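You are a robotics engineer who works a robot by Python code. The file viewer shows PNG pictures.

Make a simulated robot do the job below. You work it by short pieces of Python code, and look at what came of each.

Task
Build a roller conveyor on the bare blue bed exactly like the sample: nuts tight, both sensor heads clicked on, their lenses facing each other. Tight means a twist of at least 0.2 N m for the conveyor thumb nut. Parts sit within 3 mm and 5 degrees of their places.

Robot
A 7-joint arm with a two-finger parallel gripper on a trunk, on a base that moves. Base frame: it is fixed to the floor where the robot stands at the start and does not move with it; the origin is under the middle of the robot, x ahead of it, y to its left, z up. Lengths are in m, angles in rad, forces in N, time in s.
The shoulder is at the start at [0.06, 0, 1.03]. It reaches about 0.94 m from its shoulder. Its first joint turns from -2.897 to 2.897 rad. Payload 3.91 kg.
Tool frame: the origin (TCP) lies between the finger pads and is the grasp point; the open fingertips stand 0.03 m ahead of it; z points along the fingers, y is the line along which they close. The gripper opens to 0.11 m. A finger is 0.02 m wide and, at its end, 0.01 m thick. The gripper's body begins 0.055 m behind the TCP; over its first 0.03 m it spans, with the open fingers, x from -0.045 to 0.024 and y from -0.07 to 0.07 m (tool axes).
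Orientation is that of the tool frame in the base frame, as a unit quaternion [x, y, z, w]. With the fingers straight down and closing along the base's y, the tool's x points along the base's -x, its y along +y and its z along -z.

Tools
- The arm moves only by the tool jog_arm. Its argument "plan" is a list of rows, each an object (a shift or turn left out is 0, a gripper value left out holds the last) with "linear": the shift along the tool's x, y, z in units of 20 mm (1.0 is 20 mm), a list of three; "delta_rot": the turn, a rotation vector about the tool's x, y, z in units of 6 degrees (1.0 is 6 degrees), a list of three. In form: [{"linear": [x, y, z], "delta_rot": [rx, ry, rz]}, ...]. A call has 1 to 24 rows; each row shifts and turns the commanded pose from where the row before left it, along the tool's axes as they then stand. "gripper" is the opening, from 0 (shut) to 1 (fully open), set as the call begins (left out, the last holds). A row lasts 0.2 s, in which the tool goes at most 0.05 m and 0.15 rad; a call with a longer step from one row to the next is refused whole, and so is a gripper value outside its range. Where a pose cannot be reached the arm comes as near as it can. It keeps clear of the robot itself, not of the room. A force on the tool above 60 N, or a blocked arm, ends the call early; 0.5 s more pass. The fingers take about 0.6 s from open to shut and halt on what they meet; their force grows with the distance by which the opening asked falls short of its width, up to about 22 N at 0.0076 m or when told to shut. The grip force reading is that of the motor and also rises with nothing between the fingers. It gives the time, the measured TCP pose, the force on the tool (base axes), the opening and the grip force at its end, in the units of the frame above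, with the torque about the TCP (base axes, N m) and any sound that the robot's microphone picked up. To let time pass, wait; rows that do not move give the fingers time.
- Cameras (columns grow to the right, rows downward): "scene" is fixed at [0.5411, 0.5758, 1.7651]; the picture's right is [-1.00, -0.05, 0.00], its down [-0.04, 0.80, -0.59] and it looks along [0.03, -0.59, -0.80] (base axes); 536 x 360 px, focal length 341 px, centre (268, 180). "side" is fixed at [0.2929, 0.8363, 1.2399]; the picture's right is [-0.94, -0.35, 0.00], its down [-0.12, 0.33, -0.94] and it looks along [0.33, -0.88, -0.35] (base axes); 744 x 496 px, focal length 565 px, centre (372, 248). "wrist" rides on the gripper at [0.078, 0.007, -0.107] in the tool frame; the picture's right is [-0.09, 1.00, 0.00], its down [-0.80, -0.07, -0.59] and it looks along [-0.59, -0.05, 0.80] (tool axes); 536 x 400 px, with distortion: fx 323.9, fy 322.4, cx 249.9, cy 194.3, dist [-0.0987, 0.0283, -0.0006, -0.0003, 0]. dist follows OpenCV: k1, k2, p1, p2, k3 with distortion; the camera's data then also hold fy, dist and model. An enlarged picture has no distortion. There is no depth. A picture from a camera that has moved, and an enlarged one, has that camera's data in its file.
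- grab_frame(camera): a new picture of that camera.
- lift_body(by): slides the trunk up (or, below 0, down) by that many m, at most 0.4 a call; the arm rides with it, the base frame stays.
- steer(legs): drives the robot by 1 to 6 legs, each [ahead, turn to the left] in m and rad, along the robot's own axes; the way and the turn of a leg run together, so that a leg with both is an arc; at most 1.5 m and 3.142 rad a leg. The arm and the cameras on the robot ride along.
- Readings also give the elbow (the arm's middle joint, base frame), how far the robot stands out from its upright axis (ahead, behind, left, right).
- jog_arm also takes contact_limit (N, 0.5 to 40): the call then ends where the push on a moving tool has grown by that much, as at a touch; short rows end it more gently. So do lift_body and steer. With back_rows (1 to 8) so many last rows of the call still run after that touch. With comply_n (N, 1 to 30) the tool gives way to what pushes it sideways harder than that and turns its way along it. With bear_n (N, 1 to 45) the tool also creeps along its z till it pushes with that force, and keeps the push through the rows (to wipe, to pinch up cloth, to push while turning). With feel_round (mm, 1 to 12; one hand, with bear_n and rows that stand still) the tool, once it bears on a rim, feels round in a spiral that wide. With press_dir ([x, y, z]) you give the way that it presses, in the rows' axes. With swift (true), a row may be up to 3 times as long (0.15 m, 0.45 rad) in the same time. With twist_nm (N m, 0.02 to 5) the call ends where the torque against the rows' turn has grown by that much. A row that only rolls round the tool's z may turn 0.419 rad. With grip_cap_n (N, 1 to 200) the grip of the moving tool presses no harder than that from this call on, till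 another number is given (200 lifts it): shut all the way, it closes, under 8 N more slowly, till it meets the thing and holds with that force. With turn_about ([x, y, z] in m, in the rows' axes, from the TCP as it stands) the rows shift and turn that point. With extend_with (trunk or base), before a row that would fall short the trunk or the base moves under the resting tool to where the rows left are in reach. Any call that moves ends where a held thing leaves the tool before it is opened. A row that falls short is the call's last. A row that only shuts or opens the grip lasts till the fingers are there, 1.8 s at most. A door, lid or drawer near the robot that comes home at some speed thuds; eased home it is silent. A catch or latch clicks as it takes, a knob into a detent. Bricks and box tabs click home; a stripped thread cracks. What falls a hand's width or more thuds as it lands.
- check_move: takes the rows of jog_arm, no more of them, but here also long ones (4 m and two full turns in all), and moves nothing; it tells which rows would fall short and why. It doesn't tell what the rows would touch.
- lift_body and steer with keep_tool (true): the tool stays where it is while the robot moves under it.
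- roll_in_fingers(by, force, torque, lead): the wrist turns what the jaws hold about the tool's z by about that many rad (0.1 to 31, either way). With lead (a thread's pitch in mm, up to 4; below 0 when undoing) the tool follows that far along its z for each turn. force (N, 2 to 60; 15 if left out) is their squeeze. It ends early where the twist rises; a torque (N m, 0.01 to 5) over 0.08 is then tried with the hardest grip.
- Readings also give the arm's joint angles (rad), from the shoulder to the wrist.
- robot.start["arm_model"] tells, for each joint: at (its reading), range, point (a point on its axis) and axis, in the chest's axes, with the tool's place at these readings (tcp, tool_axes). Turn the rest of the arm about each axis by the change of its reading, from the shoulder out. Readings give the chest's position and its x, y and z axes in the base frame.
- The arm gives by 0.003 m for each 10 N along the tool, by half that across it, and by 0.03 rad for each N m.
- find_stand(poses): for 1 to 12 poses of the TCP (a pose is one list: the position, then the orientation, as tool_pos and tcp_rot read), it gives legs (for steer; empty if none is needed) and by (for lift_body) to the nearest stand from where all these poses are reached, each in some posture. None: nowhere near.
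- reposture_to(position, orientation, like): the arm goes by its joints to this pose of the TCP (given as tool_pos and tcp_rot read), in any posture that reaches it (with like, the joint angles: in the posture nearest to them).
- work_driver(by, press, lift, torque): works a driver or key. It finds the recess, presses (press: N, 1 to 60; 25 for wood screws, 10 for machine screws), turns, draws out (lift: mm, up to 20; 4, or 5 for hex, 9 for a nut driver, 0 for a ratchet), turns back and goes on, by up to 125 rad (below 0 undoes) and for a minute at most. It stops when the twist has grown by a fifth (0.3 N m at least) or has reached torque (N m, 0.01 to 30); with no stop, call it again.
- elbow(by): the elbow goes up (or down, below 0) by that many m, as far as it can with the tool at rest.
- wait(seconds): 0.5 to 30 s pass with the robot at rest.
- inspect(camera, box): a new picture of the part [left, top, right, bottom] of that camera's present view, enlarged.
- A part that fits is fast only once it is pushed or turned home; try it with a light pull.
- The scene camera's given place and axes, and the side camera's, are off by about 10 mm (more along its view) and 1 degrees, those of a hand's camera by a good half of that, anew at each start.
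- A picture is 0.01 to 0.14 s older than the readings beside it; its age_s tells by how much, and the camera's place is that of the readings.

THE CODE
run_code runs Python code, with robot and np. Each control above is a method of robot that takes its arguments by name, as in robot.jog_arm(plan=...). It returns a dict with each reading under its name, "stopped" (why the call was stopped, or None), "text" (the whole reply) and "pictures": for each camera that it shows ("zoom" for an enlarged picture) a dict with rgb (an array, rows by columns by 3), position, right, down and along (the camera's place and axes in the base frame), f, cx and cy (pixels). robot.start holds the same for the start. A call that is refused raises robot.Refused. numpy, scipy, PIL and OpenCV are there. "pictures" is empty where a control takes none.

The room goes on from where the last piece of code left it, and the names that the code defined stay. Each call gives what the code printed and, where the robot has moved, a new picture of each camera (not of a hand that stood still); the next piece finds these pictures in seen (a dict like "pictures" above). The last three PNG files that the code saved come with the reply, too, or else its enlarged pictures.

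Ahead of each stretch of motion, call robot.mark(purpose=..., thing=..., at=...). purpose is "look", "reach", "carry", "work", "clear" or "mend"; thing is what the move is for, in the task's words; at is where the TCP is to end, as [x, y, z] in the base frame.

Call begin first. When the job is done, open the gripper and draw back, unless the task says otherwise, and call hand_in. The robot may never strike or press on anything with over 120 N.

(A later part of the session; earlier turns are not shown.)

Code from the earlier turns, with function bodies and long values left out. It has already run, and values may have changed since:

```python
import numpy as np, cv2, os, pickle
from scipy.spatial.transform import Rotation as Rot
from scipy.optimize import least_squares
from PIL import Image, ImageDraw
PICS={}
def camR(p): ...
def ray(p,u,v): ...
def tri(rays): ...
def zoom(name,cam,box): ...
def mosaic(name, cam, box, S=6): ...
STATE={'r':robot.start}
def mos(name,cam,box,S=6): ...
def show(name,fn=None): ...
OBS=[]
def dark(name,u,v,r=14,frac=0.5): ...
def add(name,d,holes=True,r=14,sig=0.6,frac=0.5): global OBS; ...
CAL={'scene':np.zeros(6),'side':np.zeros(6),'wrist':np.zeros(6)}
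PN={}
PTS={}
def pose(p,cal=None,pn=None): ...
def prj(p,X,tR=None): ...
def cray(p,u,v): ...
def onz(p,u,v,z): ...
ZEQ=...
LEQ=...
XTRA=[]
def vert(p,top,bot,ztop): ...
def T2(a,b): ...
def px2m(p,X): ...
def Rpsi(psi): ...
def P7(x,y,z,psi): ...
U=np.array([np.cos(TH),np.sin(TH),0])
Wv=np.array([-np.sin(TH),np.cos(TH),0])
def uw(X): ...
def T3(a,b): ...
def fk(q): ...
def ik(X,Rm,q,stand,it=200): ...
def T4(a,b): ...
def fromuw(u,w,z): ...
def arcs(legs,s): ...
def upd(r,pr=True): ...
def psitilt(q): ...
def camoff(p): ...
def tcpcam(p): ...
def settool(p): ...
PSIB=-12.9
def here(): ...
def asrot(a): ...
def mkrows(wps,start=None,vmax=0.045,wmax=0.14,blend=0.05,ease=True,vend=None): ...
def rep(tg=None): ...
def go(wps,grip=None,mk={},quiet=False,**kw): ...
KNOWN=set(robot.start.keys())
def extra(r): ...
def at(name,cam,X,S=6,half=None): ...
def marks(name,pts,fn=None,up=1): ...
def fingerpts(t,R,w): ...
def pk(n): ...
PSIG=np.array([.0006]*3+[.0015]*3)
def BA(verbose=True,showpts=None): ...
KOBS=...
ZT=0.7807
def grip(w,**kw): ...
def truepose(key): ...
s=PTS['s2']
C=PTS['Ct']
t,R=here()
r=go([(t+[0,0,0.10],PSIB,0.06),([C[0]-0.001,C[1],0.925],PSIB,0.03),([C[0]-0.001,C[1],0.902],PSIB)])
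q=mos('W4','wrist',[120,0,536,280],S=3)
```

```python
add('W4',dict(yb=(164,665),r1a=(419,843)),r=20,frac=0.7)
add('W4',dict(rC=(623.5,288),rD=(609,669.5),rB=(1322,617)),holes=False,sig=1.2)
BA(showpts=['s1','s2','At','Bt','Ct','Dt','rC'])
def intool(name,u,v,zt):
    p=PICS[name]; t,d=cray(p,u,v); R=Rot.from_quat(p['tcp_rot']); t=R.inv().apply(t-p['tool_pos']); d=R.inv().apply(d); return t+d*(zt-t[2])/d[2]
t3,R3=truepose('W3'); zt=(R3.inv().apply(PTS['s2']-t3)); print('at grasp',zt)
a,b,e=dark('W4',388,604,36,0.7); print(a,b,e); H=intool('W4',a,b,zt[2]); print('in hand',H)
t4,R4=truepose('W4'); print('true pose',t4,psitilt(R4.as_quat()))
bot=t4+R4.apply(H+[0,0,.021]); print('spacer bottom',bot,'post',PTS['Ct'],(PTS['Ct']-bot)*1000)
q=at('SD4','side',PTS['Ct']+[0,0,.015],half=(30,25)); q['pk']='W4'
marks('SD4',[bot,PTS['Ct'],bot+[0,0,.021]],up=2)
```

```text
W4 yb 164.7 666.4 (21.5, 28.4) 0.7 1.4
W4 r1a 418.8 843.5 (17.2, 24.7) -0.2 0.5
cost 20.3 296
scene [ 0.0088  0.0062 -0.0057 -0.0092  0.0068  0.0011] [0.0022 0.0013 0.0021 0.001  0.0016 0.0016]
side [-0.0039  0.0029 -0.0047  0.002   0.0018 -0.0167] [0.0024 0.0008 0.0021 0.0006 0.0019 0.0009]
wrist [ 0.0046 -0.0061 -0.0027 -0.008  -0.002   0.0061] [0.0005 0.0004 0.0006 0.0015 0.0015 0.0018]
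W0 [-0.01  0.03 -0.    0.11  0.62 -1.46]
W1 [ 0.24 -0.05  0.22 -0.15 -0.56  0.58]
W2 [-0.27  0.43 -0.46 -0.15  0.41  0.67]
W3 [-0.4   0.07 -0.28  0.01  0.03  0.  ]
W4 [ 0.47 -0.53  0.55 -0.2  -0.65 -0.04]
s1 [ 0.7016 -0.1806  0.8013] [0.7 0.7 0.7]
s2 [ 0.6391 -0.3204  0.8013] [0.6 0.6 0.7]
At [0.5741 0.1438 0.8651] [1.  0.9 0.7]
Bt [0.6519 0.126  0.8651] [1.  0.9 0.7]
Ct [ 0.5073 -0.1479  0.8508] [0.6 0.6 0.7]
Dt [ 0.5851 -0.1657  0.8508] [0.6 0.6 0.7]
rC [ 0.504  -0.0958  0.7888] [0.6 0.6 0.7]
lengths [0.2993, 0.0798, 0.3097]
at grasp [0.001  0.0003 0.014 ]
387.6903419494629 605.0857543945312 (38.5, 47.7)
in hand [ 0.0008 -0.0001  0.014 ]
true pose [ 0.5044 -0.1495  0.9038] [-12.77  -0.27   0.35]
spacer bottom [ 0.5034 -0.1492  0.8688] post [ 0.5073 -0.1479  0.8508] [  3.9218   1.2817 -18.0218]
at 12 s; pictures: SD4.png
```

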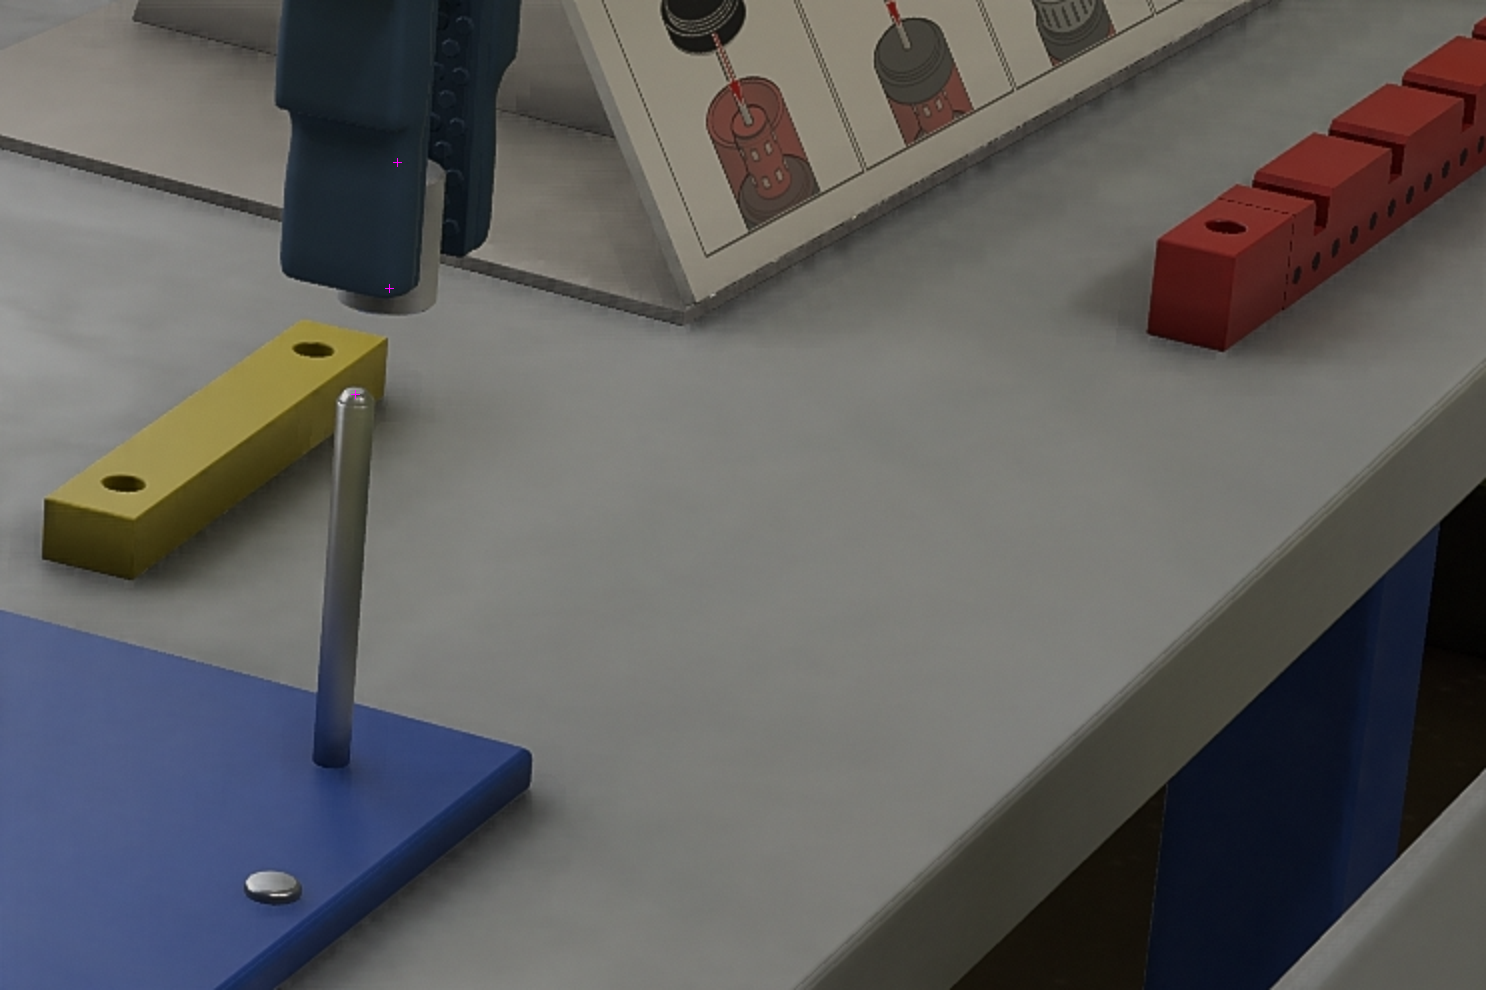

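```python
HS=0.022
tg=PTS['Ct']+[0,0,0.003]-Rpsi(PSIB).apply(H+[0,0,HS])
r=go([(tg+[0,0,.006],PSIB,0.004),(tg,PSIB)],mk=dict(start=(t4,R4),vmax=0.008))
q=mos('W5','wrist',[170,40,348,250],S=3); settool(q)
q=at('SD5','side',PTS['Ct']+[0,0,.015],half=(30,25)); q['pk']='W5'
t,R=here(); bot=t+R.apply(H+[0,0,HS])
def crop(name,X,hw,hh,up=3,pts=()):
    p=PICS[name]; u,v=prj(p,np.array(X)); x0,y0=int(u-hw),int(v-hh)
    im=Image.fromarray(p['rgb']).crop((x0,y0,x0+2*hw,y0+2*hh)).resize((2*hw*up,2*hh*up),Image.BICUBIC); d=ImageDraw.Draw(im)
    for Y in pts:
        a,b=(prj(p,np.array(Y))-[x0,y0])*up-0.5; d.line([a-5,b,a+5,b],fill=(255,0,255)); d.line([a,b-5,a,b+5],fill=(255,0,255))
    return im,(x0,y0,up)
def side_by(ims,fn='v.png'):
    W=sum(i.width for i in ims)+6*(len(ims)-1); Hh=max(i.height for i in ims); o_=Image.new('RGB',(W,Hh)); x=0
    for i in ims: o_.paste(i,(x,0)); x+=i.width+6
    o_.save(fn)
a,ia=crop('SD5',PTS['Ct'],60,70,4,[bot,PTS['Ct']]); side_by([a,Image.fromarray(PICS['W5']['rgb'])]); print(ia,(PTS['Ct']-bot)*1000)
print(prj(PICS['W5'],PTS['rC']),prj(PICS['W5'],PTS['Ct']-[0,0,.064]))
```

```text
t 13.1 pos [0.5076, -0.1475, 0.8902] psi/tilt [-12.63   0.46  -0.05] F [0.4, -0.3, 0.0] T [0.03, -0.01, 0.0] w 0.0148 gf 22.0 stop None
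   >> joints allow a turn about the tool's z of: [4.189, -4.189]
   cam-tcp [ 0.5086 -0.1469  0.8898] [-12.72   0.38  -0.12] err mm [0.38 1.09 0.07] q [-0.34, 0.236, -0.297, 2.454, 0.152, 0.459, -0.099] trunk [-0.475, 0.135]
(117, 127, 4) [-0.6216 -1.0083 -3.0613]
[455.1322 130.2383] [225.1224 214.8488]
at 13 s; pictures: scene, wrist, side, v.png
```

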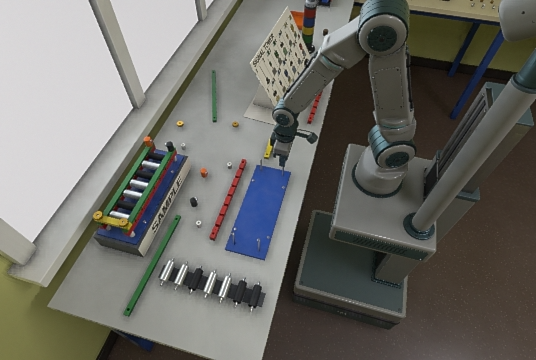

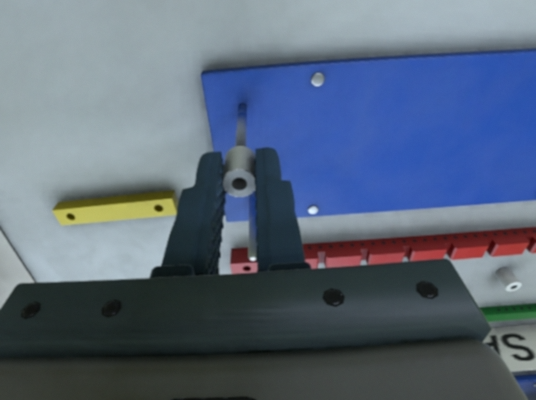

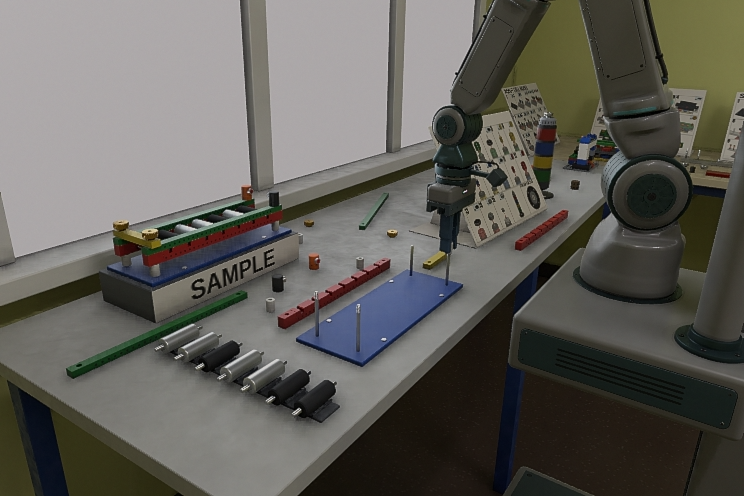

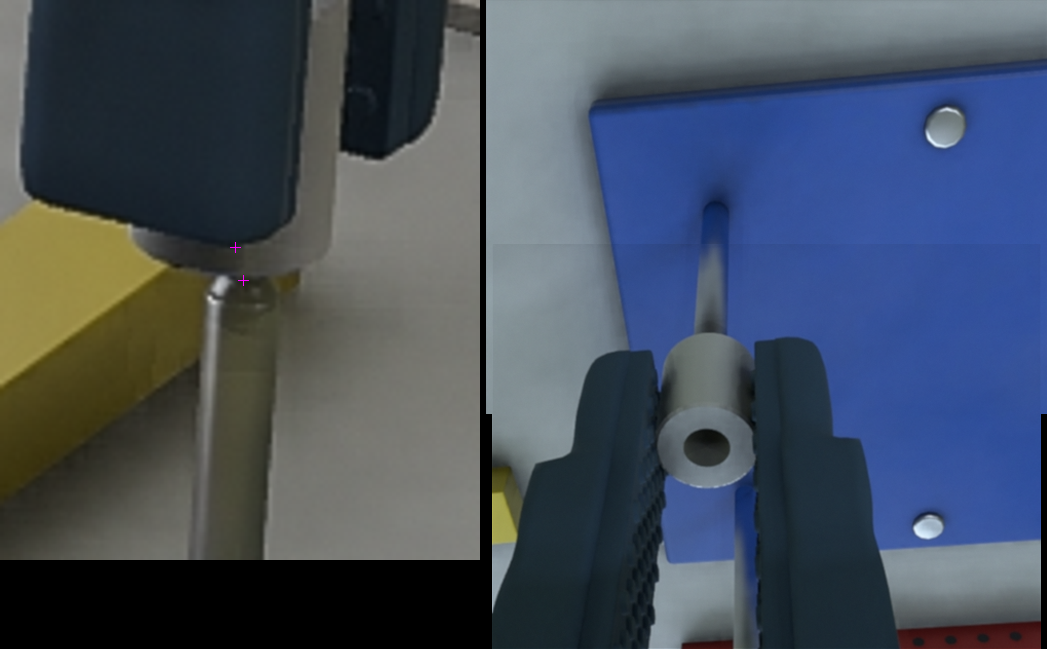

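```python
CMD={}
def meas():
    t,R=here(); r=STATE['r']; Rr=Rot.from_quat(r['tcp_rot']); tr=np.array(r['tool_pos'])+R.apply([-.0006,0,.0011])
    return 0.65*t+0.35*tr, Rot.from_rotvec(0.4*(Rr*R.inv()).as_rotvec())*R
def tiltR(psi,tx,ty): return Rot.from_rotvec(np.radians([ty,-tx,0]))*Rpsi(psi)
CMD['t']=meas()[0]; CMD['R']=tiltR(-12.72,0.27,-0.14); print(psitilt(CMD['R'].as_quat()))
def run(rows,grip=None,check=True,**kw):
    for i in range(0,len(rows),24):
        ch=rows[i:i+24]
        if check:
            c=robot.check_move(plan=ch)
            if 'every row is in reach' not in c['text']: raise RuntimeError(c['text'])
        a=dict(plan=ch,**kw)
        if grip is not None: a['gripper']=float(grip/0.11)
        r=upd(robot.jog_arm(**a)); extra(r)
        if r['stopped'] or 'bear_n' in kw or 'comply_n' in kw:
            CMD['t'],CMD['R']=meas(); break
        for w in ch:
            CMD['t']=CMD['t']+CMD['R'].apply(np.array(w.get('linear',[0,0,0]))*0.02); CMD['R']=CMD['R']*Rot.from_rotvec(np.array(w.get('delta_rot',[0,0,0]))*np.radians(6))
    t,R=meas(); print('   meas',t,psitilt(R.as_quat()),'cmd',CMD['t'],psitilt(CMD['R'].as_quat()),'err',((t-CMD['t'])*1000).round(1),'q',r['joint angles'],'trunk',r['trunk travel left (down, up)'][1])
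    return r
def extra(r):
    for l in r['text'].split('\n'):
        if l.split(':')[0] not in KNOWN and not l.startswith('joints allow'): print('   >>',l)
def go(wps,grip=None,mk={},**kw):
    rows,path=mkrows(wps,start=(CMD['t'],CMD['R']),**mk); return run(rows,grip,**kw)
def rel(d,psi=None): return (CMD['t']+np.array(d),CMD['R'] if psi is None else psi)
t0=CMD['t']-0.001*U
r=go([(t0-[0,0,.0015],PSIB,0.001),(t0-[0,0,.069],PSIB)],mk=dict(vmax=0.006),contact_limit=6)
```

```text
[-12.72   0.27  -0.14]
t 16.7 pos [0.5069, -0.1476, 0.8234] psi/tilt [-13.1   -0.14  -0.21] F [-0.4, 0.1, 0.6] T [0.0, -0.03, 0.0] w 0.0148 gf 21.7 stop stopped in row 14: the force on the tool changed by as much as was asked; the commanded pose now lies on the row's line, as far along as the tool got
   >> stopped in row 14: the force on the tool changed by as much as was asked; the commanded pose now lies on the row's line, as far along as the tool got
   meas [ 0.5085 -0.147   0.8233] [-13.13  -0.18  -0.15] cmd [ 0.5085 -0.147   0.8233] [-13.13  -0.18  -0.15] err [0. 0. 0.] q [-0.223, 0.435, -0.169, 2.471, 0.278, 0.251, -0.206] trunk 0.135
at 17 s; pictures: scene, wrist, side
```

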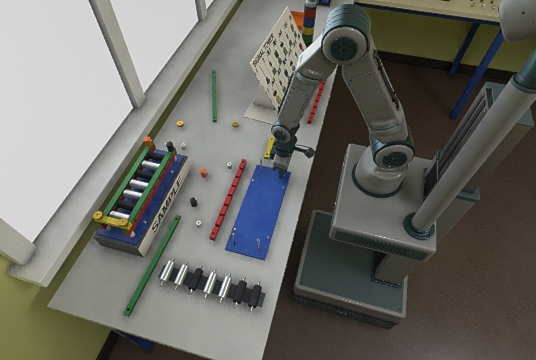

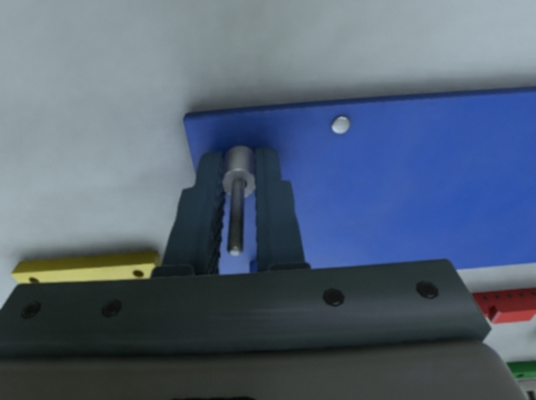

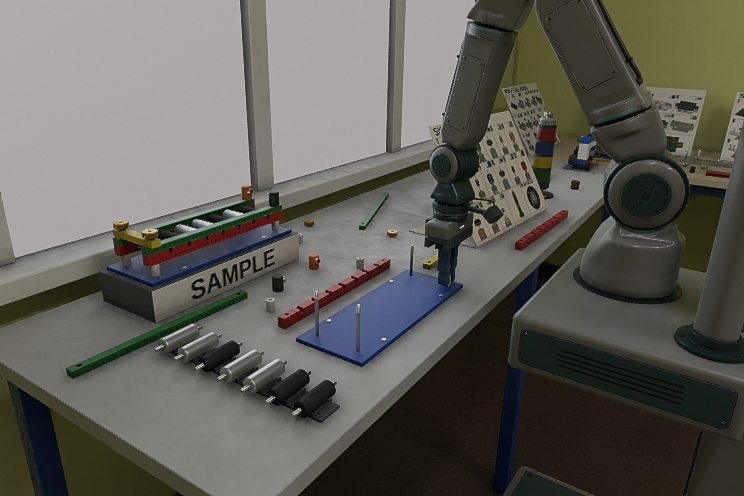

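```python
CMD['t']=np.r_[t0[:2],meas()[0][2]]; CMD['R']=Rpsi(PSIB)
def run(rows,grip=None,check=True,**kw):
    for i in range(0,len(rows),24):
        ch=rows[i:i+24]
        if check:
            c=robot.check_move(plan=ch)
            if 'every row is in reach' not in c['text']: raise RuntimeError(c['text'])
        a=dict(plan=ch,**kw)
        if grip is not None: a['gripper']=float(grip/0.11)
        r=upd(robot.jog_arm(**a)); extra(r)
        T=[CMD['t']]; RR=[CMD['R']]
        for w in ch:
            T.append(T[-1]+RR[-1].apply(np.array(w.get('linear',[0,0,0]))*0.02)); RR.append(RR[-1]*Rot.from_rotvec(np.array(w.get('delta_rot',[0,0,0]))*np.radians(6)))
        if r['stopped'] and "row's line" in r['stopped']:
            k=int(r['stopped'].split('row ')[1].split(':')[0]); d=T[k]-T[k-1]; m=meas()[0]
            CMD['t']=T[k-1]+d*((m-T[k-1])@d)/max(d@d,1e-12); CMD['R']=RR[k]; break
        if r['stopped'] or 'bear_n' in kw or 'comply_n' in kw:
            CMD['t'],CMD['R']=meas(); break
        CMD['t'],CMD['R']=T[-1],RR[-1]
    t,R=meas(); print('   meas',t,psitilt(R.as_quat()),'cmd',CMD['t'],psitilt(CMD['R'].as_quat()),'err',((t-CMD['t'])*1000).round(1),'q',r['joint angles'],'trunk',r['trunk travel left (down, up)'][1])
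    return r
def extra(r):
    for l in r['text'].split('\n'):
        if l.split(':')[0] not in KNOWN and not l.startswith(('joints allow','stopped in')): print('   >>',l)
def mark(p,th,X): robot.mark(purpose=p,thing=th,at=[round(float(v),4) for v in X])
def wpic(name,box=(0,0,536,280),S=3):
    q=mos(name,'wrist',box,S=S); settool(q); return q
def auto(name,keys,frac=0.7,dia=0.0078):
    # holes: start from the predicted place
    p=PICS[name]; t,R=pose(p)
    for k in keys:
        u,v=prj(p,PTS[k]); H_,W_=p['rgb'].shape[:2]; rr=int(dia*p['f']/((PTS[k]-t)@R)[2]*0.95)+4
        if rr<u<W_-rr and rr<v<H_-rr:
            a,b,e=dark(name,u,v,rr,frac)
            if e is not None:
                a,b,e2=dark(name,a,b,rr,frac)
                if e2 is not None:
                    global OBS
                    OBS=[o for o in OBS if not(o[0]==name and o[1]==k)]+[(name,k,a,b,0.7)]
            print(name,k,'pred',round(u,1),round(v,1),'found',round(a,1),round(b,1),e)
wpic('W6'); auto('W6',['ya','yb']); 
im,inf=crop('W6',PTS['rC'],40,40,4,[PTS['rC']]); im2,inf2=crop('W6',PTS['Ct'],40,40,4,[PTS['Ct']]); side_by([im,im2]); print(inf,inf2)
mark('clear','spacer',CMD['t']+[0,0,.08])
grip(0.036)
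s=PTS['s3']
mark('reach','spacer',[s[0],s[1],ZT+.036])
r=go([(CMD['t']*[1,1,0]+[0,0,.925],PSIB,0.025),([s[0]-.03,s[1]+.007,0.915],PSIB,0.05),([s[0],s[1],0.855],PSIB)])
wpic('W7'); show('W7')
```

```text
W6 yb pred 468.8 879.9 found 474.1 880.8 (23.2, 37.1)
(1046, 382, 4) (720, 765, 4)
t 17.3 pos [0.5069, -0.1475, 0.8232] psi/tilt [-13.1   -0.14  -0.21] F [0.7, -0.2, -0.3] T [-0.03, 0.04, 0.02] w 0.0358 gf 0.2 stop None
   >> mean force: [-0.15, -0.15, 0.33]
t 20.5 pos [0.8873, -0.2634, 0.8564] psi/tilt [-13.1   -0.25  -0.2 ] F [0.3, 0.0, -0.2] T [-0.01, -0.02, 0.0] w 0.0358 gf 0.0 stop None
   meas [ 0.8876 -0.2641  0.8556] [-13.19  -0.26  -0.16] cmd [ 0.8873 -0.264   0.855 ] [-12.9   0.    0. ] err [ 0.3 -0.2  0.6] q [-0.07, 1.189, -0.223, 0.723, 0.215, 1.25, -0.089] trunk 0.135
at 21 s; pictures: scene, wrist, side, v.png, W7.png
```

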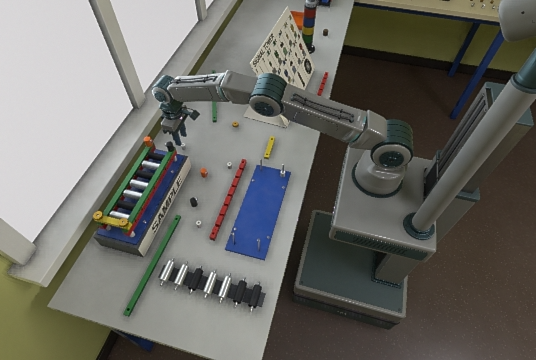

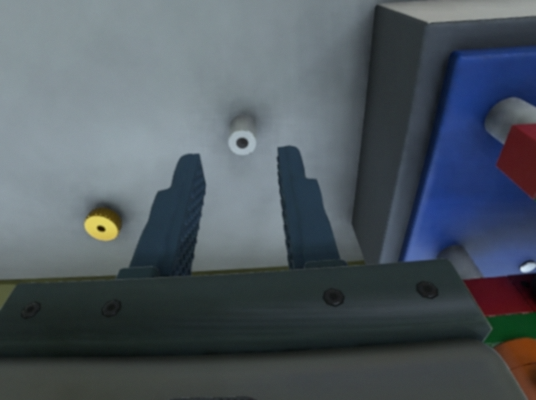

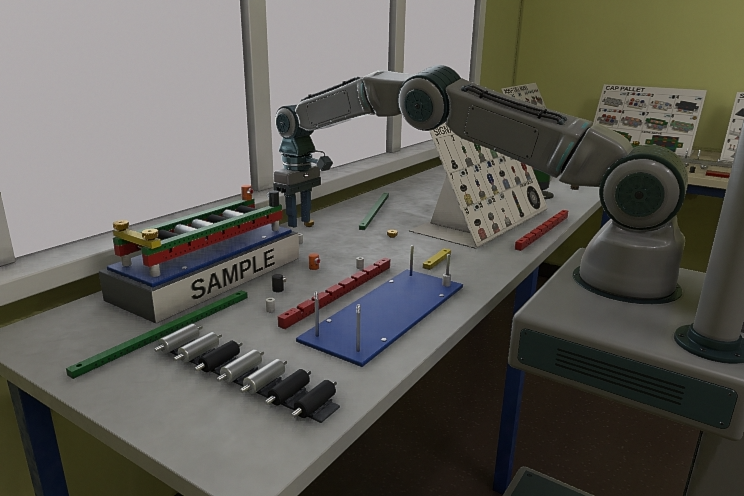

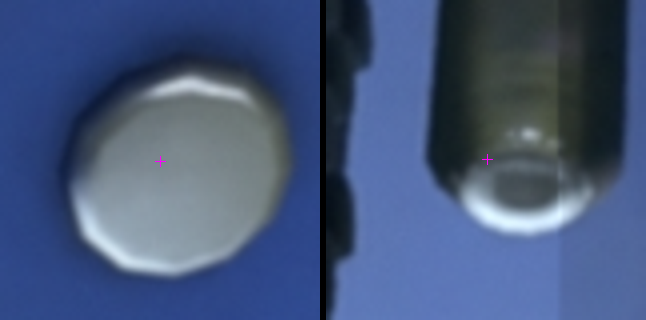

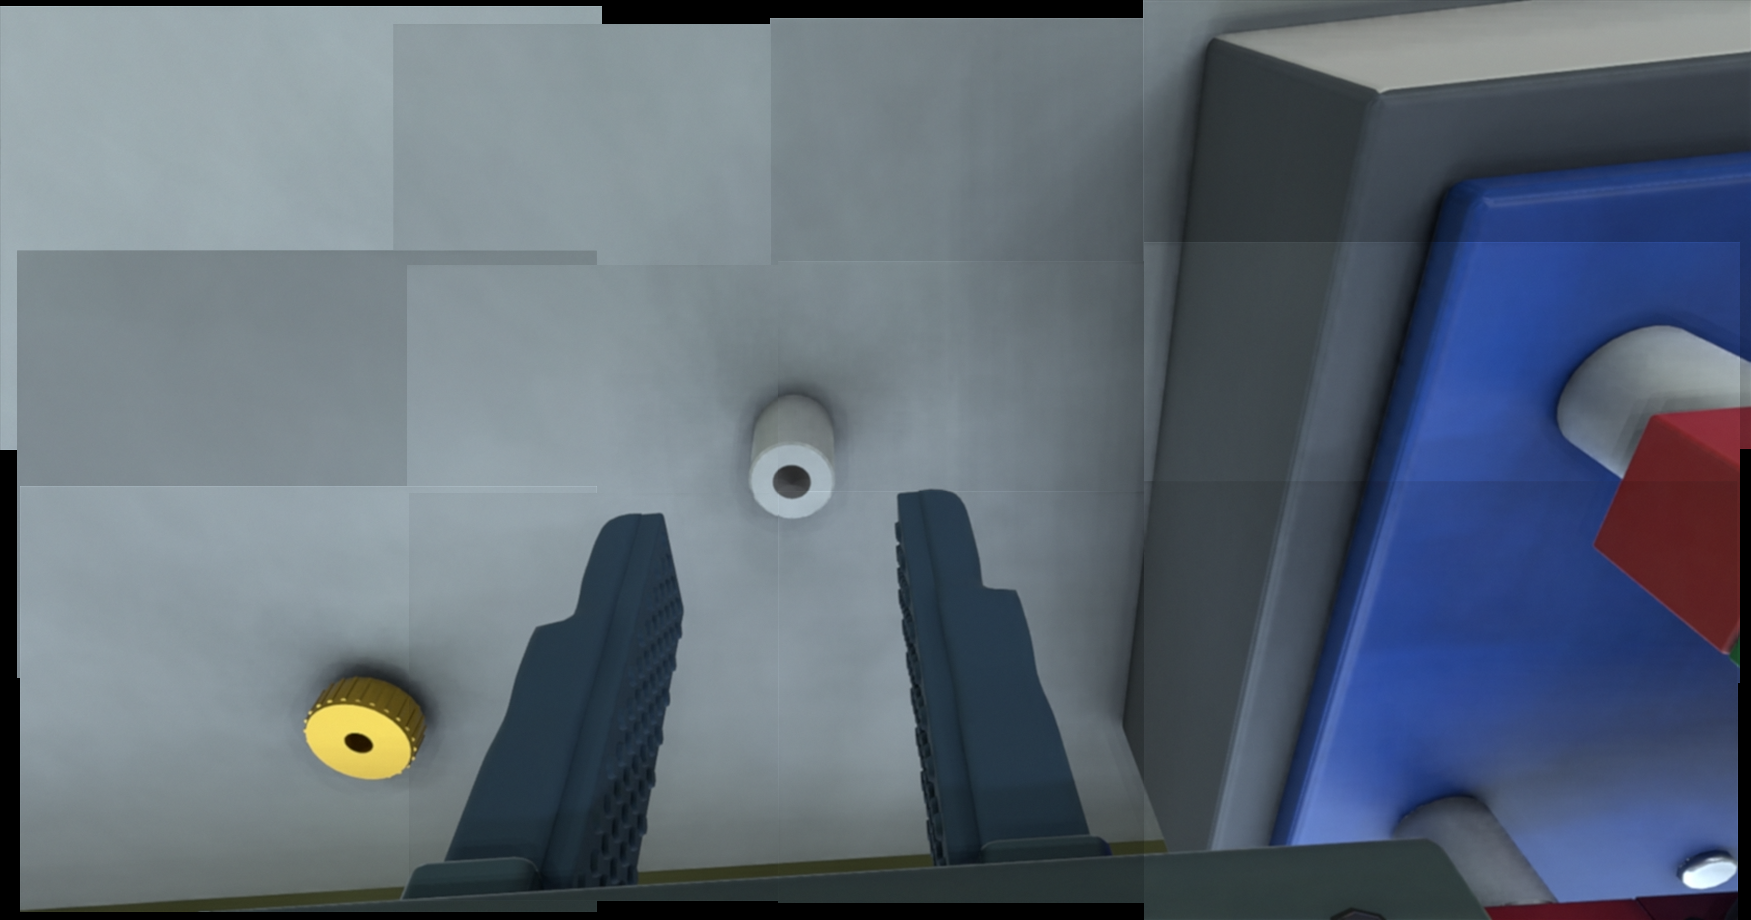

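```python
add('W6',dict(rC=(1090.5,426),Ct=(769.8,811)),holes=False,sig=2)
auto('W7',['s3','n1'])
BA(verbose=False,showpts=['s1','s3','s4','At','Bt','Ct','Dt','n1']); print(PN['W6']*1000,PN['W7']*1000,CAL['wrist'])
ZT=PTS['s3'][2]-0.0215
s=PTS['s3']; tt,_=truepose('W7'); print('true-cmd',(tt-CMD['t'])*1000)
tg=np.array([s[0],s[1],ZT+.036])-(tt-CMD['t'])*0.7
r=go([(tg+[0,0,.02],PSIB,.01),(tg,PSIB)],mk=dict(vmax=0.025))
grip(0)
def inhand(name,zt,dia=0.0072,guess=(0,0)):
    q=mos(name,'wrist',[250-66,194-60,250+68,194+40],S=4); settool(q)
    X=q['tool_pos']+Rot.from_quat(q['tcp_rot']).apply([guess[0],guess[1],zt]); u,v=prj(q,X)
    a,b,e=dark(name,u,v,48,0.7); a,b,e=dark(name,a,b,48,0.7); Hh=intool(name,a,b,zt); print('in hand',Hh*1000,e); return Hh
H=inhand('W8',meas()[0][2]-s[2])
D=PTS['Dt']; tg=D+[0,0,.004]-Rpsi(PSIB).apply(H+[0,0,HS])
mark('carry','spacer',tg-[0,0,.068])
r=go([(CMD['t']+[0,0,.045],PSIB,.03),(CMD['t']-.05*U+[0,0,.095],PSIB,.05),(tg+[0,0,.035],PSIB,.025),(tg,PSIB)])
```

```text
W7 s3 pred 793.0 481.6 found 791.8 481.8 (34.0, 38.4)
W7 n1 pred 359.1 744.6 found 358.7 743.1 (19.5, 30.2)
cost 22.6 318
s1 [ 0.7018 -0.1807  0.8012] [0.5 0.5 0.6]
s3 [ 0.8875 -0.2642  0.8012] [0.6 0.6 0.6]
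s4 [0.7738 0.064  0.8012] [0.8 0.7 0.6]
At [0.5747 0.144  0.8651] [0.8 0.7 0.6]
Bt [0.6525 0.1261 0.8651] [0.8 0.7 0.6]
Ct [ 0.5077 -0.1478  0.8509] [0.5 0.5 0.6]
Dt [ 0.5854 -0.1656  0.8508] [0.5 0.5 0.6]
n1 [ 0.924  -0.3856  0.7933] [0.8 0.9 0.7]
lengths [0.2993, 0.0798, 0.3098]
[-0.6578 -0.5135 -0.0016 -0.3297 -0.4227 -0.1388] [ 0.1966  0.0464  0.1839 -0.2275 -0.1617  0.3423] [ 0.0046 -0.0062 -0.0028 -0.0084 -0.0024  0.0068]
true-cmd [ 0.3612 -0.4603  0.8975]
t 21.8 pos [0.8873, -0.264, 0.8163] psi/tilt [-13.1   -0.14  -0.21] F [0.8, -0.5, -0.3] T [0.03, -0.03, -0.01] w 0.0358 gf 0.0 stop None
   meas [ 0.8885 -0.2642  0.8154] [-13.15  -0.11  -0.14] cmd [ 0.8873 -0.2639  0.8151] [-12.9   0.    0. ] err [ 1.2 -0.3  0.3] q [-0.068, 1.239, -0.215, 0.735, 0.216, 1.185, -0.093] trunk 0.135
t 22.3 pos [0.8875, -0.2639, 0.8162] psi/tilt [-13.1   -0.14  -0.21] F [-0.3, -0.3, 0.0] T [-0.02, 0.01, -0.01] w 0.0148 gf 22.1 stop None
   >> mean force: [-0.36, 0.01, 0.02]
in hand [ 0.0082 -0.1207 14.0946] (51.7, 63.9)
t 25.1 pos [0.5849, -0.1649, 0.8917] psi/tilt [-13.1   -0.14  -0.21] F [-0.3, 0.1, -1.1] T [-0.02, -0.01, 0.01] w 0.0148 gf 22.5 stop None
   meas [ 0.5849 -0.1654  0.8903] [-13.16  -0.18  -0.13] cmd [ 0.5854 -0.1655  0.8909] [-12.9   0.    0. ] err [-0.5  0.1 -0.6] q [-0.278, 0.377, -0.258, 2.206, 0.168, 0.578, -0.11] trunk 0.135
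at 25 s; pictures: scene, wrist, side, 194_zoom.png
```

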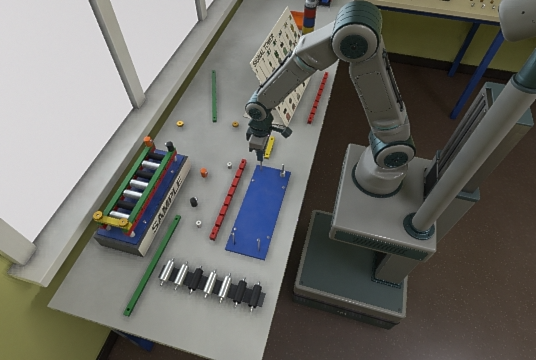

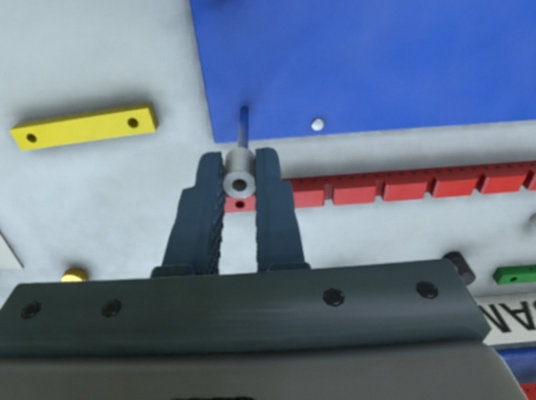

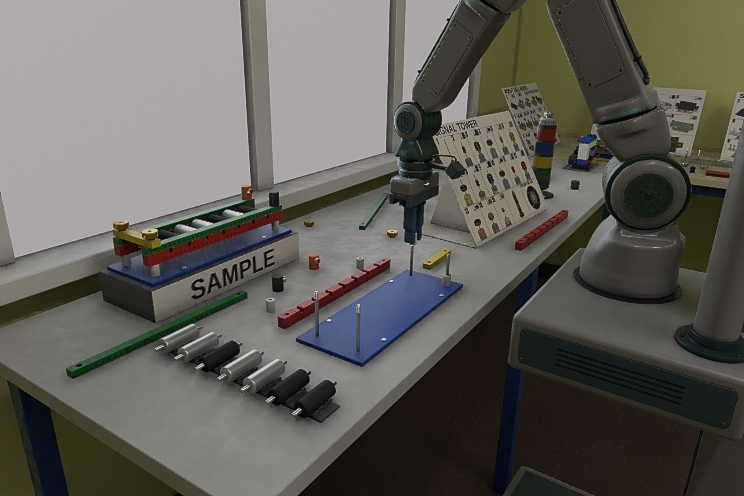

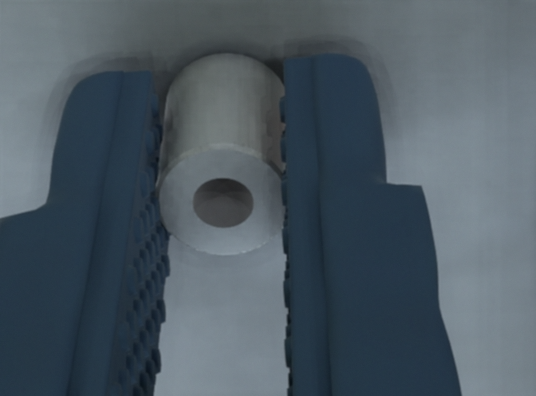

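```python
def locate(name):
    p=PICS[name]; ob=[o for o in OBS if o[0]==name]; P=np.array([PTS[o[1]] for o in ob]); d=np.array([o[2:5] for o in ob])
    f=lambda x:np.r_[((prj(p,P,pose(p,None,x))-d[:,:2])/(1.5*d[:,2:])).ravel(),x/PSIG]
    s=least_squares(f,np.zeros(6),x_scale=.001,loss='soft_l1',f_scale=2); PN[name]=s.x; print('locate',(s.x*1000).round(2),round(s.cost,1)); return truepose(name)
def look_post(post,H,hs,keys,name):
    wpic(name); auto(name,keys)
    t,R=locate(name) if any(o[0]==name for o in OBS) else meas()
    PN.setdefault(name,np.zeros(6))
    bot=t+R.apply(H+[0,0,hs]); e=PTS[post]-bot; print('post - part (u,w,z) mm',(uw(e)*1000).round(2))
    at('SDt','side',PTS[post]+[0,0,.01],half=(30,25))
    a,_=crop('SDt',PTS[post],60,70,4,[bot,PTS[post]])
    p=PICS[name]; q=dict(p); tp,Rp=pose(p,None,PN[name]); 
    off=p['tool_pos']-t
    b,_=crop(name,bot+off,100,140,2,[bot+off,PTS[post]+off,PTS[post]+off-[0,0,.02],PTS[post]+off-[0,0,.04]]); side_by([a,b]); return e
e=look_post('Dt',H,HS,['ya','yb','r1a','g1a'],'W9')
```

```text
W9 ya pred 124.6 464.6 found 129.7 460.0 (26.0, 40.2)
W9 yb pred 454.1 422.3 found 457.9 418.2 (30.2, 38.3)
W9 r1a pred 782.8 671.6 found 785.1 667.5 (24.5, 30.6)
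locate [ 0.25 -0.67  0.99 -1.03 -0.08  0.23] 2.3
post - part (u,w,z) mm [ 0.52  0.92 -4.23]
at 25 s; pictures: v.png
```

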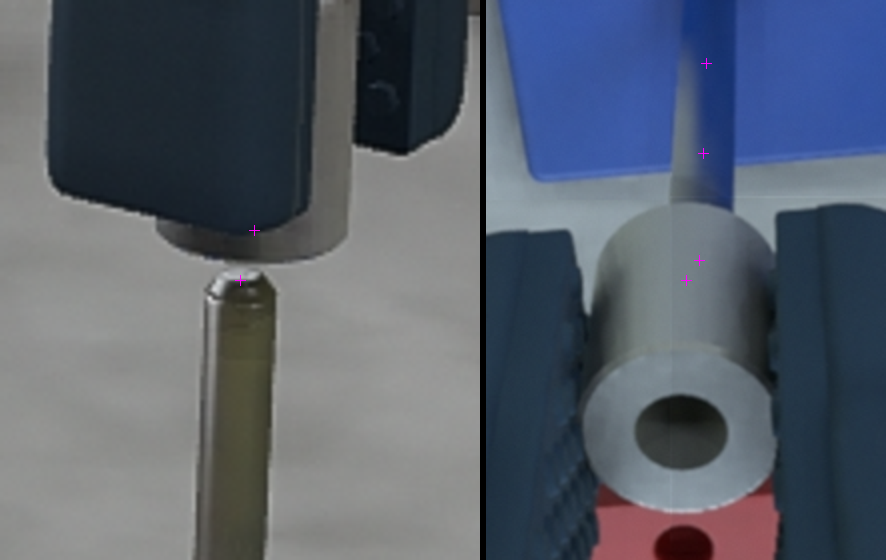

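```python
ZB=0.7872
def insert(e,depth,psi,lim=6):
    t0=CMD['t']+np.r_[e[:2],0]
    return go([(t0-[0,0,.0015],psi,0.001),(t0-[0,0,depth],psi)],mk=dict(vmax=0.006),contact_limit=lim)
def fetch_spacer(k,post,zup,name):
    global H
    s=PTS[k]; tg=np.array([s[0],s[1],ZT+.036])
    mark('reach','spacer',tg)
    go([(CMD['t']*[1,1,0]+[0,0,zup],PSIB,0.025),(tg*[1,1,0]+[0,0,zup-.02],PSIB,0.05),(tg+[0,0,.015],PSIB,.01),(tg,PSIB)])
    H=inhand(name,meas()[0][2]-s[2])
    assert np.abs(H[:2]).max()<0.003
    r=grip(0); assert 0.013<r['gripper_width']<0.017
    H=inhand(name,meas()[0][2]-s[2])
    tg=PTS[post]+[0,0,.004]-Rpsi(PSIB).apply(H+[0,0,HS])
    mark('carry','spacer',[tg[0],tg[1],ZB+.036])
    go([(CMD['t']*[1,1,0]+[0,0,0.92],PSIB,.05),(tg+[0,0,.035],PSIB,.025),(tg,PSIB)])
r=insert(e,CMD['t'][2]-(ZB+H[2]+HS)+0.002,PSIB)
zb=meas()[0][2]-H[2]-HS; print('bottom',zb)
if zb<ZB+0.0015:
    mark('clear','spacer',CMD['t']+[0,0,.08]); grip(0.036)
    fetch_spacer('s1','Bt',0.925,'W10')
    e=look_post('Bt',H,HS,['r1b','s4','g1a'],'W11'); show('W11')
```

```text
t 29.0 pos [0.5858, -0.1646, 0.8245] psi/tilt [-13.1   -0.14  -0.21] F [-1.3, -1.5, 0.8] T [-0.01, 0.01, -0.01] w 0.0148 gf 21.7 stop stopped in row 14: the force on the tool changed by as much as was asked; the commanded pose now lies on the row's line, as far along as the tool got
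   meas [ 0.5856 -0.1639  0.8235] [-13.16  -0.12  -0.15] cmd [ 0.5861 -0.1647  0.8235] [-12.9   0.    0. ] err [-0.5  0.8  0. ] q [-0.23, 0.539, -0.202, 2.224, 0.258, 0.401, -0.188] trunk 0.135
bottom 0.787382966344453
t 29.6 pos [0.586, -0.1645, 0.8244] psi/tilt [-13.1   -0.14  -0.21] F [-1.1, -0.2, 0.6] T [0.02, 0.03, 0.0] w 0.0353 gf 0.0 stop None
   >> mean force: [-0.23, -0.33, -0.06]
t 31.8 pos [0.703, -0.1812, 0.8166] psi/tilt [-13.1   -0.14  -0.21] F [-0.8, -0.4, -0.1] T [0.01, 0.0, -0.01] w 0.0353 gf 0.1 stop None
   meas [ 0.7034 -0.1808  0.8148] [-13.2   -0.18  -0.17] cmd [ 0.7018 -0.1807  0.8157] [-12.9   0.    0. ] err [ 1.5 -0.2 -0.9] q [-0.22, 0.74, -0.204, 1.81, 0.234, 0.618, -0.127] trunk 0.135
in hand [ 2.2505  0.295  13.5632] (52.6, 63.7)
t 32.3 pos [0.7028, -0.181, 0.8166] psi/tilt [-13.1   -0.14  -0.21] F [0.4, -0.9, -0.5] T [0.01, -0.02, -0.04] w 0.0149 gf 22.2 stop None
   >> mean force: [-0.11, -0.1, -0.22]
in hand [ 2.0501 -0.1299 13.5628] (52.6, 64.6)
t 35.1 pos [0.6548, 0.1262, 0.9069] psi/tilt [-13.21  -0.2    0.25] F [0.3, 0.4, 0.3] T [0.0, 0.0, -0.03] w 0.0149 gf 22.1 stop None
   meas [0.6554 0.1252 0.9047] [-13.23  -0.19   0.19] cmd [0.6545 0.1258 0.9046] [-12.9   0.    0. ] err [ 0.9 -0.5  0.1] q [-0.826, 0.564, -0.187, 1.805, 0.147, 0.787, 0.559] trunk 0.135
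W11 r1b pred 783.6 631.0 found 783.6 631.0 None
W11 s4 pred 733.5 794.2 found 733.5 794.2 None
post - part (u,w,z) mm [-0.89  0.22 -4.07]
at 35 s; pictures: scene, wrist, side, v.png, W11.png
```

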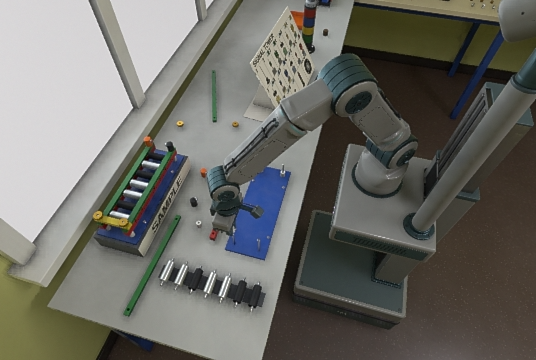

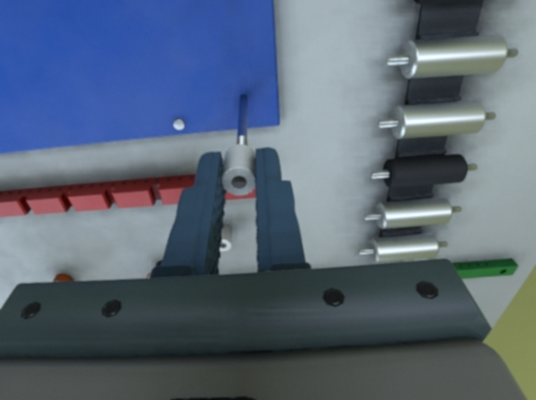

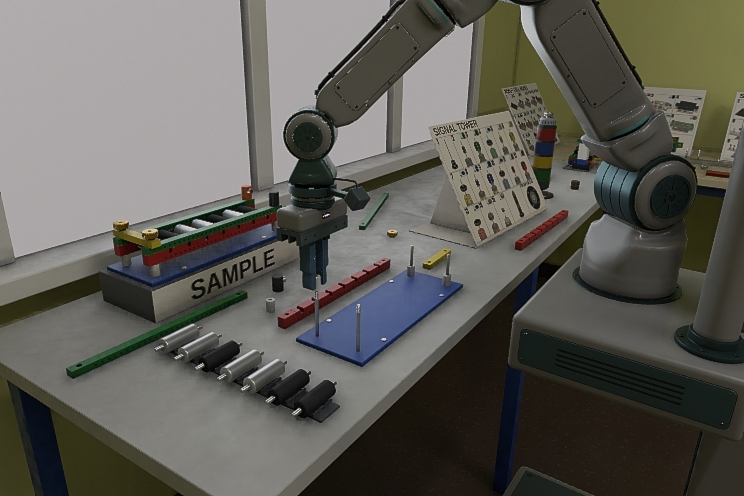

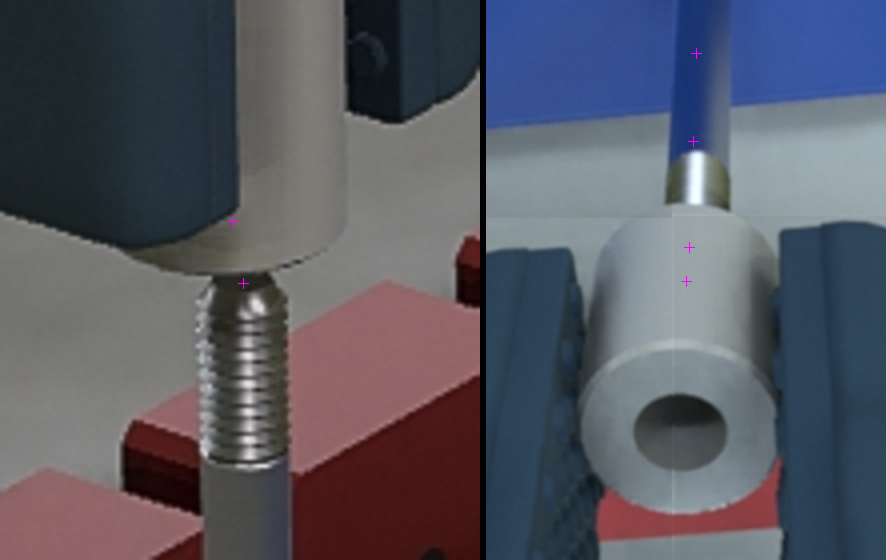

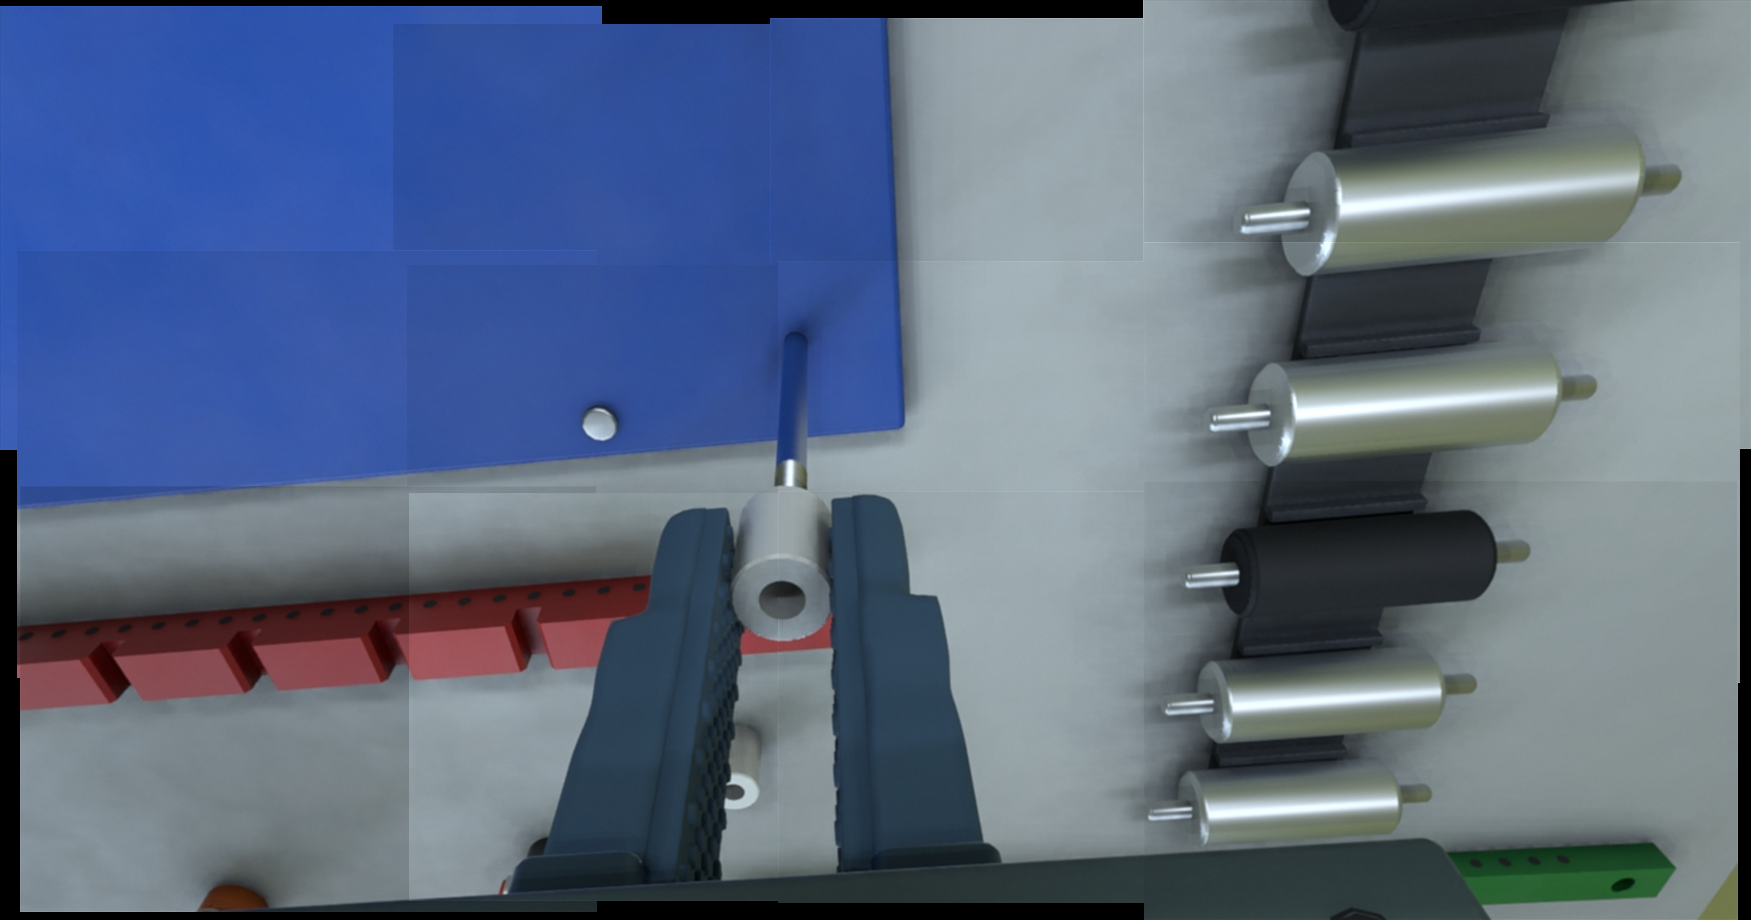

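```python
add('W11',dict(g1b=(1622.5,885)),r=20,frac=0.6); add('W11',dict(rB=(600,424.5),s4=(735.5,792.5)),holes=False,sig=1.0)
BA(verbose=False,showpts=['s4','At','Bt','Ct','Dt','rB'])
t,R=truepose('W11'); print(PN['W11']*1000); bot=t+R.apply(H+[0,0,HS]); e=PTS['Bt']-bot; print(uw(e)*1000)
p=PICS['SDt']; print(prj(p,bot),prj(p,PTS['Bt']))
th=np.linspace(0,2*np.pi,16,endpoint=False); ring=lambda c,r:[c+r*np.array([np.cos(a),np.sin(a),0]) for a in th]
a,_=crop('SDt',PTS['Bt'],60,70,5,ring(bot,.0078)+[PTS['Bt']]); side_by([a])
```

```text
W11 g1b 1623.2 884.9 (11.9, 25.3) 0.7 -0.1
cost 25.8 342
s4 [0.7739 0.0644 0.8009] [0.6 0.6 0.6]
At [0.5748 0.1443 0.8648] [0.6 0.6 0.6]
Bt [0.6525 0.1264 0.8648] [0.6 0.6 0.6]
Ct [ 0.5077 -0.1476  0.8506] [0.5 0.5 0.6]
Dt [ 0.5854 -0.1655  0.8506] [0.5 0.5 0.6]
rB [0.656  0.0743 0.7884] [0.6 0.6 0.6]
lengths [0.2995, 0.0798, 0.31]
[-0.0406 -0.0231  0.3576  0.4369 -0.4707  0.5487]
[-1.011   0.9912 -4.0868]
[182.0373 169.3343] [182.968 185.97 ]
at 35 s; pictures: v.png
```

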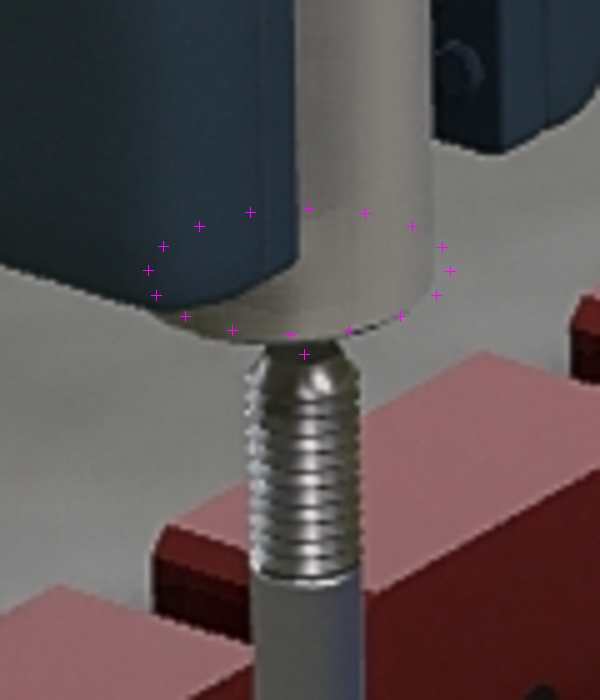

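```python
e=-0.0020*U+0.0009*Wv
r=insert(e,CMD['t'][2]-(ZB+0.036)+0.002,PSIB)
zb=meas()[0][2]-0.036; print('bottom',zb)
if zb<ZB+0.0015:
    wpic('W12')
    mark('clear','spacer',CMD['t']+[0,0,.1]); grip(0.036)
    fetch_spacer('s4','At',0.94,'W13')
    e=look_post('At',H,HS,['r1b','g1a'],'W14'); show('W14')
```

```text
t 39.0 pos [0.6521, 0.129, 0.8239] psi/tilt [-13.09   0.03   0.23] F [1.6, -0.2, 5.1] T [-0.01, -0.05, 0.02] w 0.0149 gf 22.5 stop None
   meas [0.6534 0.1283 0.8233] [-13.16   0.02   0.19] cmd [0.6528 0.1271 0.8212] [-12.9   0.    0. ] err [0.6 1.2 2.1] q [-0.803, 0.709, -0.152, 1.833, 0.176, 0.611, 0.538] trunk 0.135
bottom 0.7873482253180659
t 40.0 pos [0.6523, 0.1293, 0.8237] psi/tilt [-13.1   -0.1    0.13] F [0.7, 0.9, 0.5] T [0.04, 0.02, -0.01] w 0.0358 gf 0.1 stop None
   >> mean force: [-0.09, 0.04, 0.04]
t 42.5 pos [0.7761, 0.0642, 0.8166] psi/tilt [-13.1   -0.1    0.13] F [-0.6, 0.0, 0.7] T [0.03, 0.03, 0.0] w 0.0358 gf 0.0 stop None
   meas [0.7762 0.0646 0.8156] [-13.16  -0.15   0.17] cmd [0.7739 0.0644 0.8157] [-12.9   0.    0. ] err [ 2.2  0.1 -0.2] q [-0.599, 0.902, -0.15, 1.443, 0.168, 0.81, 0.384] trunk 0.135
in hand [ 2.5621 -0.3642 14.6088] (53.2, 64.2)
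t 43.0 pos [0.7746, 0.0663, 0.816] psi/tilt [-13.1    0.01   0.11] F [0.7, 0.0, -0.3] T [0.01, -0.03, -0.02] w 0.015 gf 21.6 stop None
   >> mean force: [0.28, -0.53, -0.39]
in hand [ 0.    -0.    14.512] None
t 45.4 pos [0.5749, 0.1449, 0.9066] psi/tilt [-13.1   -0.1    0.13] F [0.4, -0.2, -0.8] T [-0.02, -0.04, 0.0] w 0.015 gf 22.0 stop None
   meas [0.5749 0.1445 0.9053] [-13.21  -0.14   0.21] cmd [0.5748 0.1443 0.9053] [-12.9   0.    0. ] err [0.1 0.2 0. ] q [-0.941, 0.44, -0.169, 2.021, 0.117, 0.691, 0.693] trunk 0.135
W14 r1b pred 811.3 835.3 found 810.3 832.0 (17.5, 25.5)
locate [ 0.5   0.05  0.52 -0.1  -0.77  0.18] 1.0
post - part (u,w,z) mm [-0.16 -0.35 -4.45]
at 45 s; pictures: scene, wrist, side, v.png, W14.png
```

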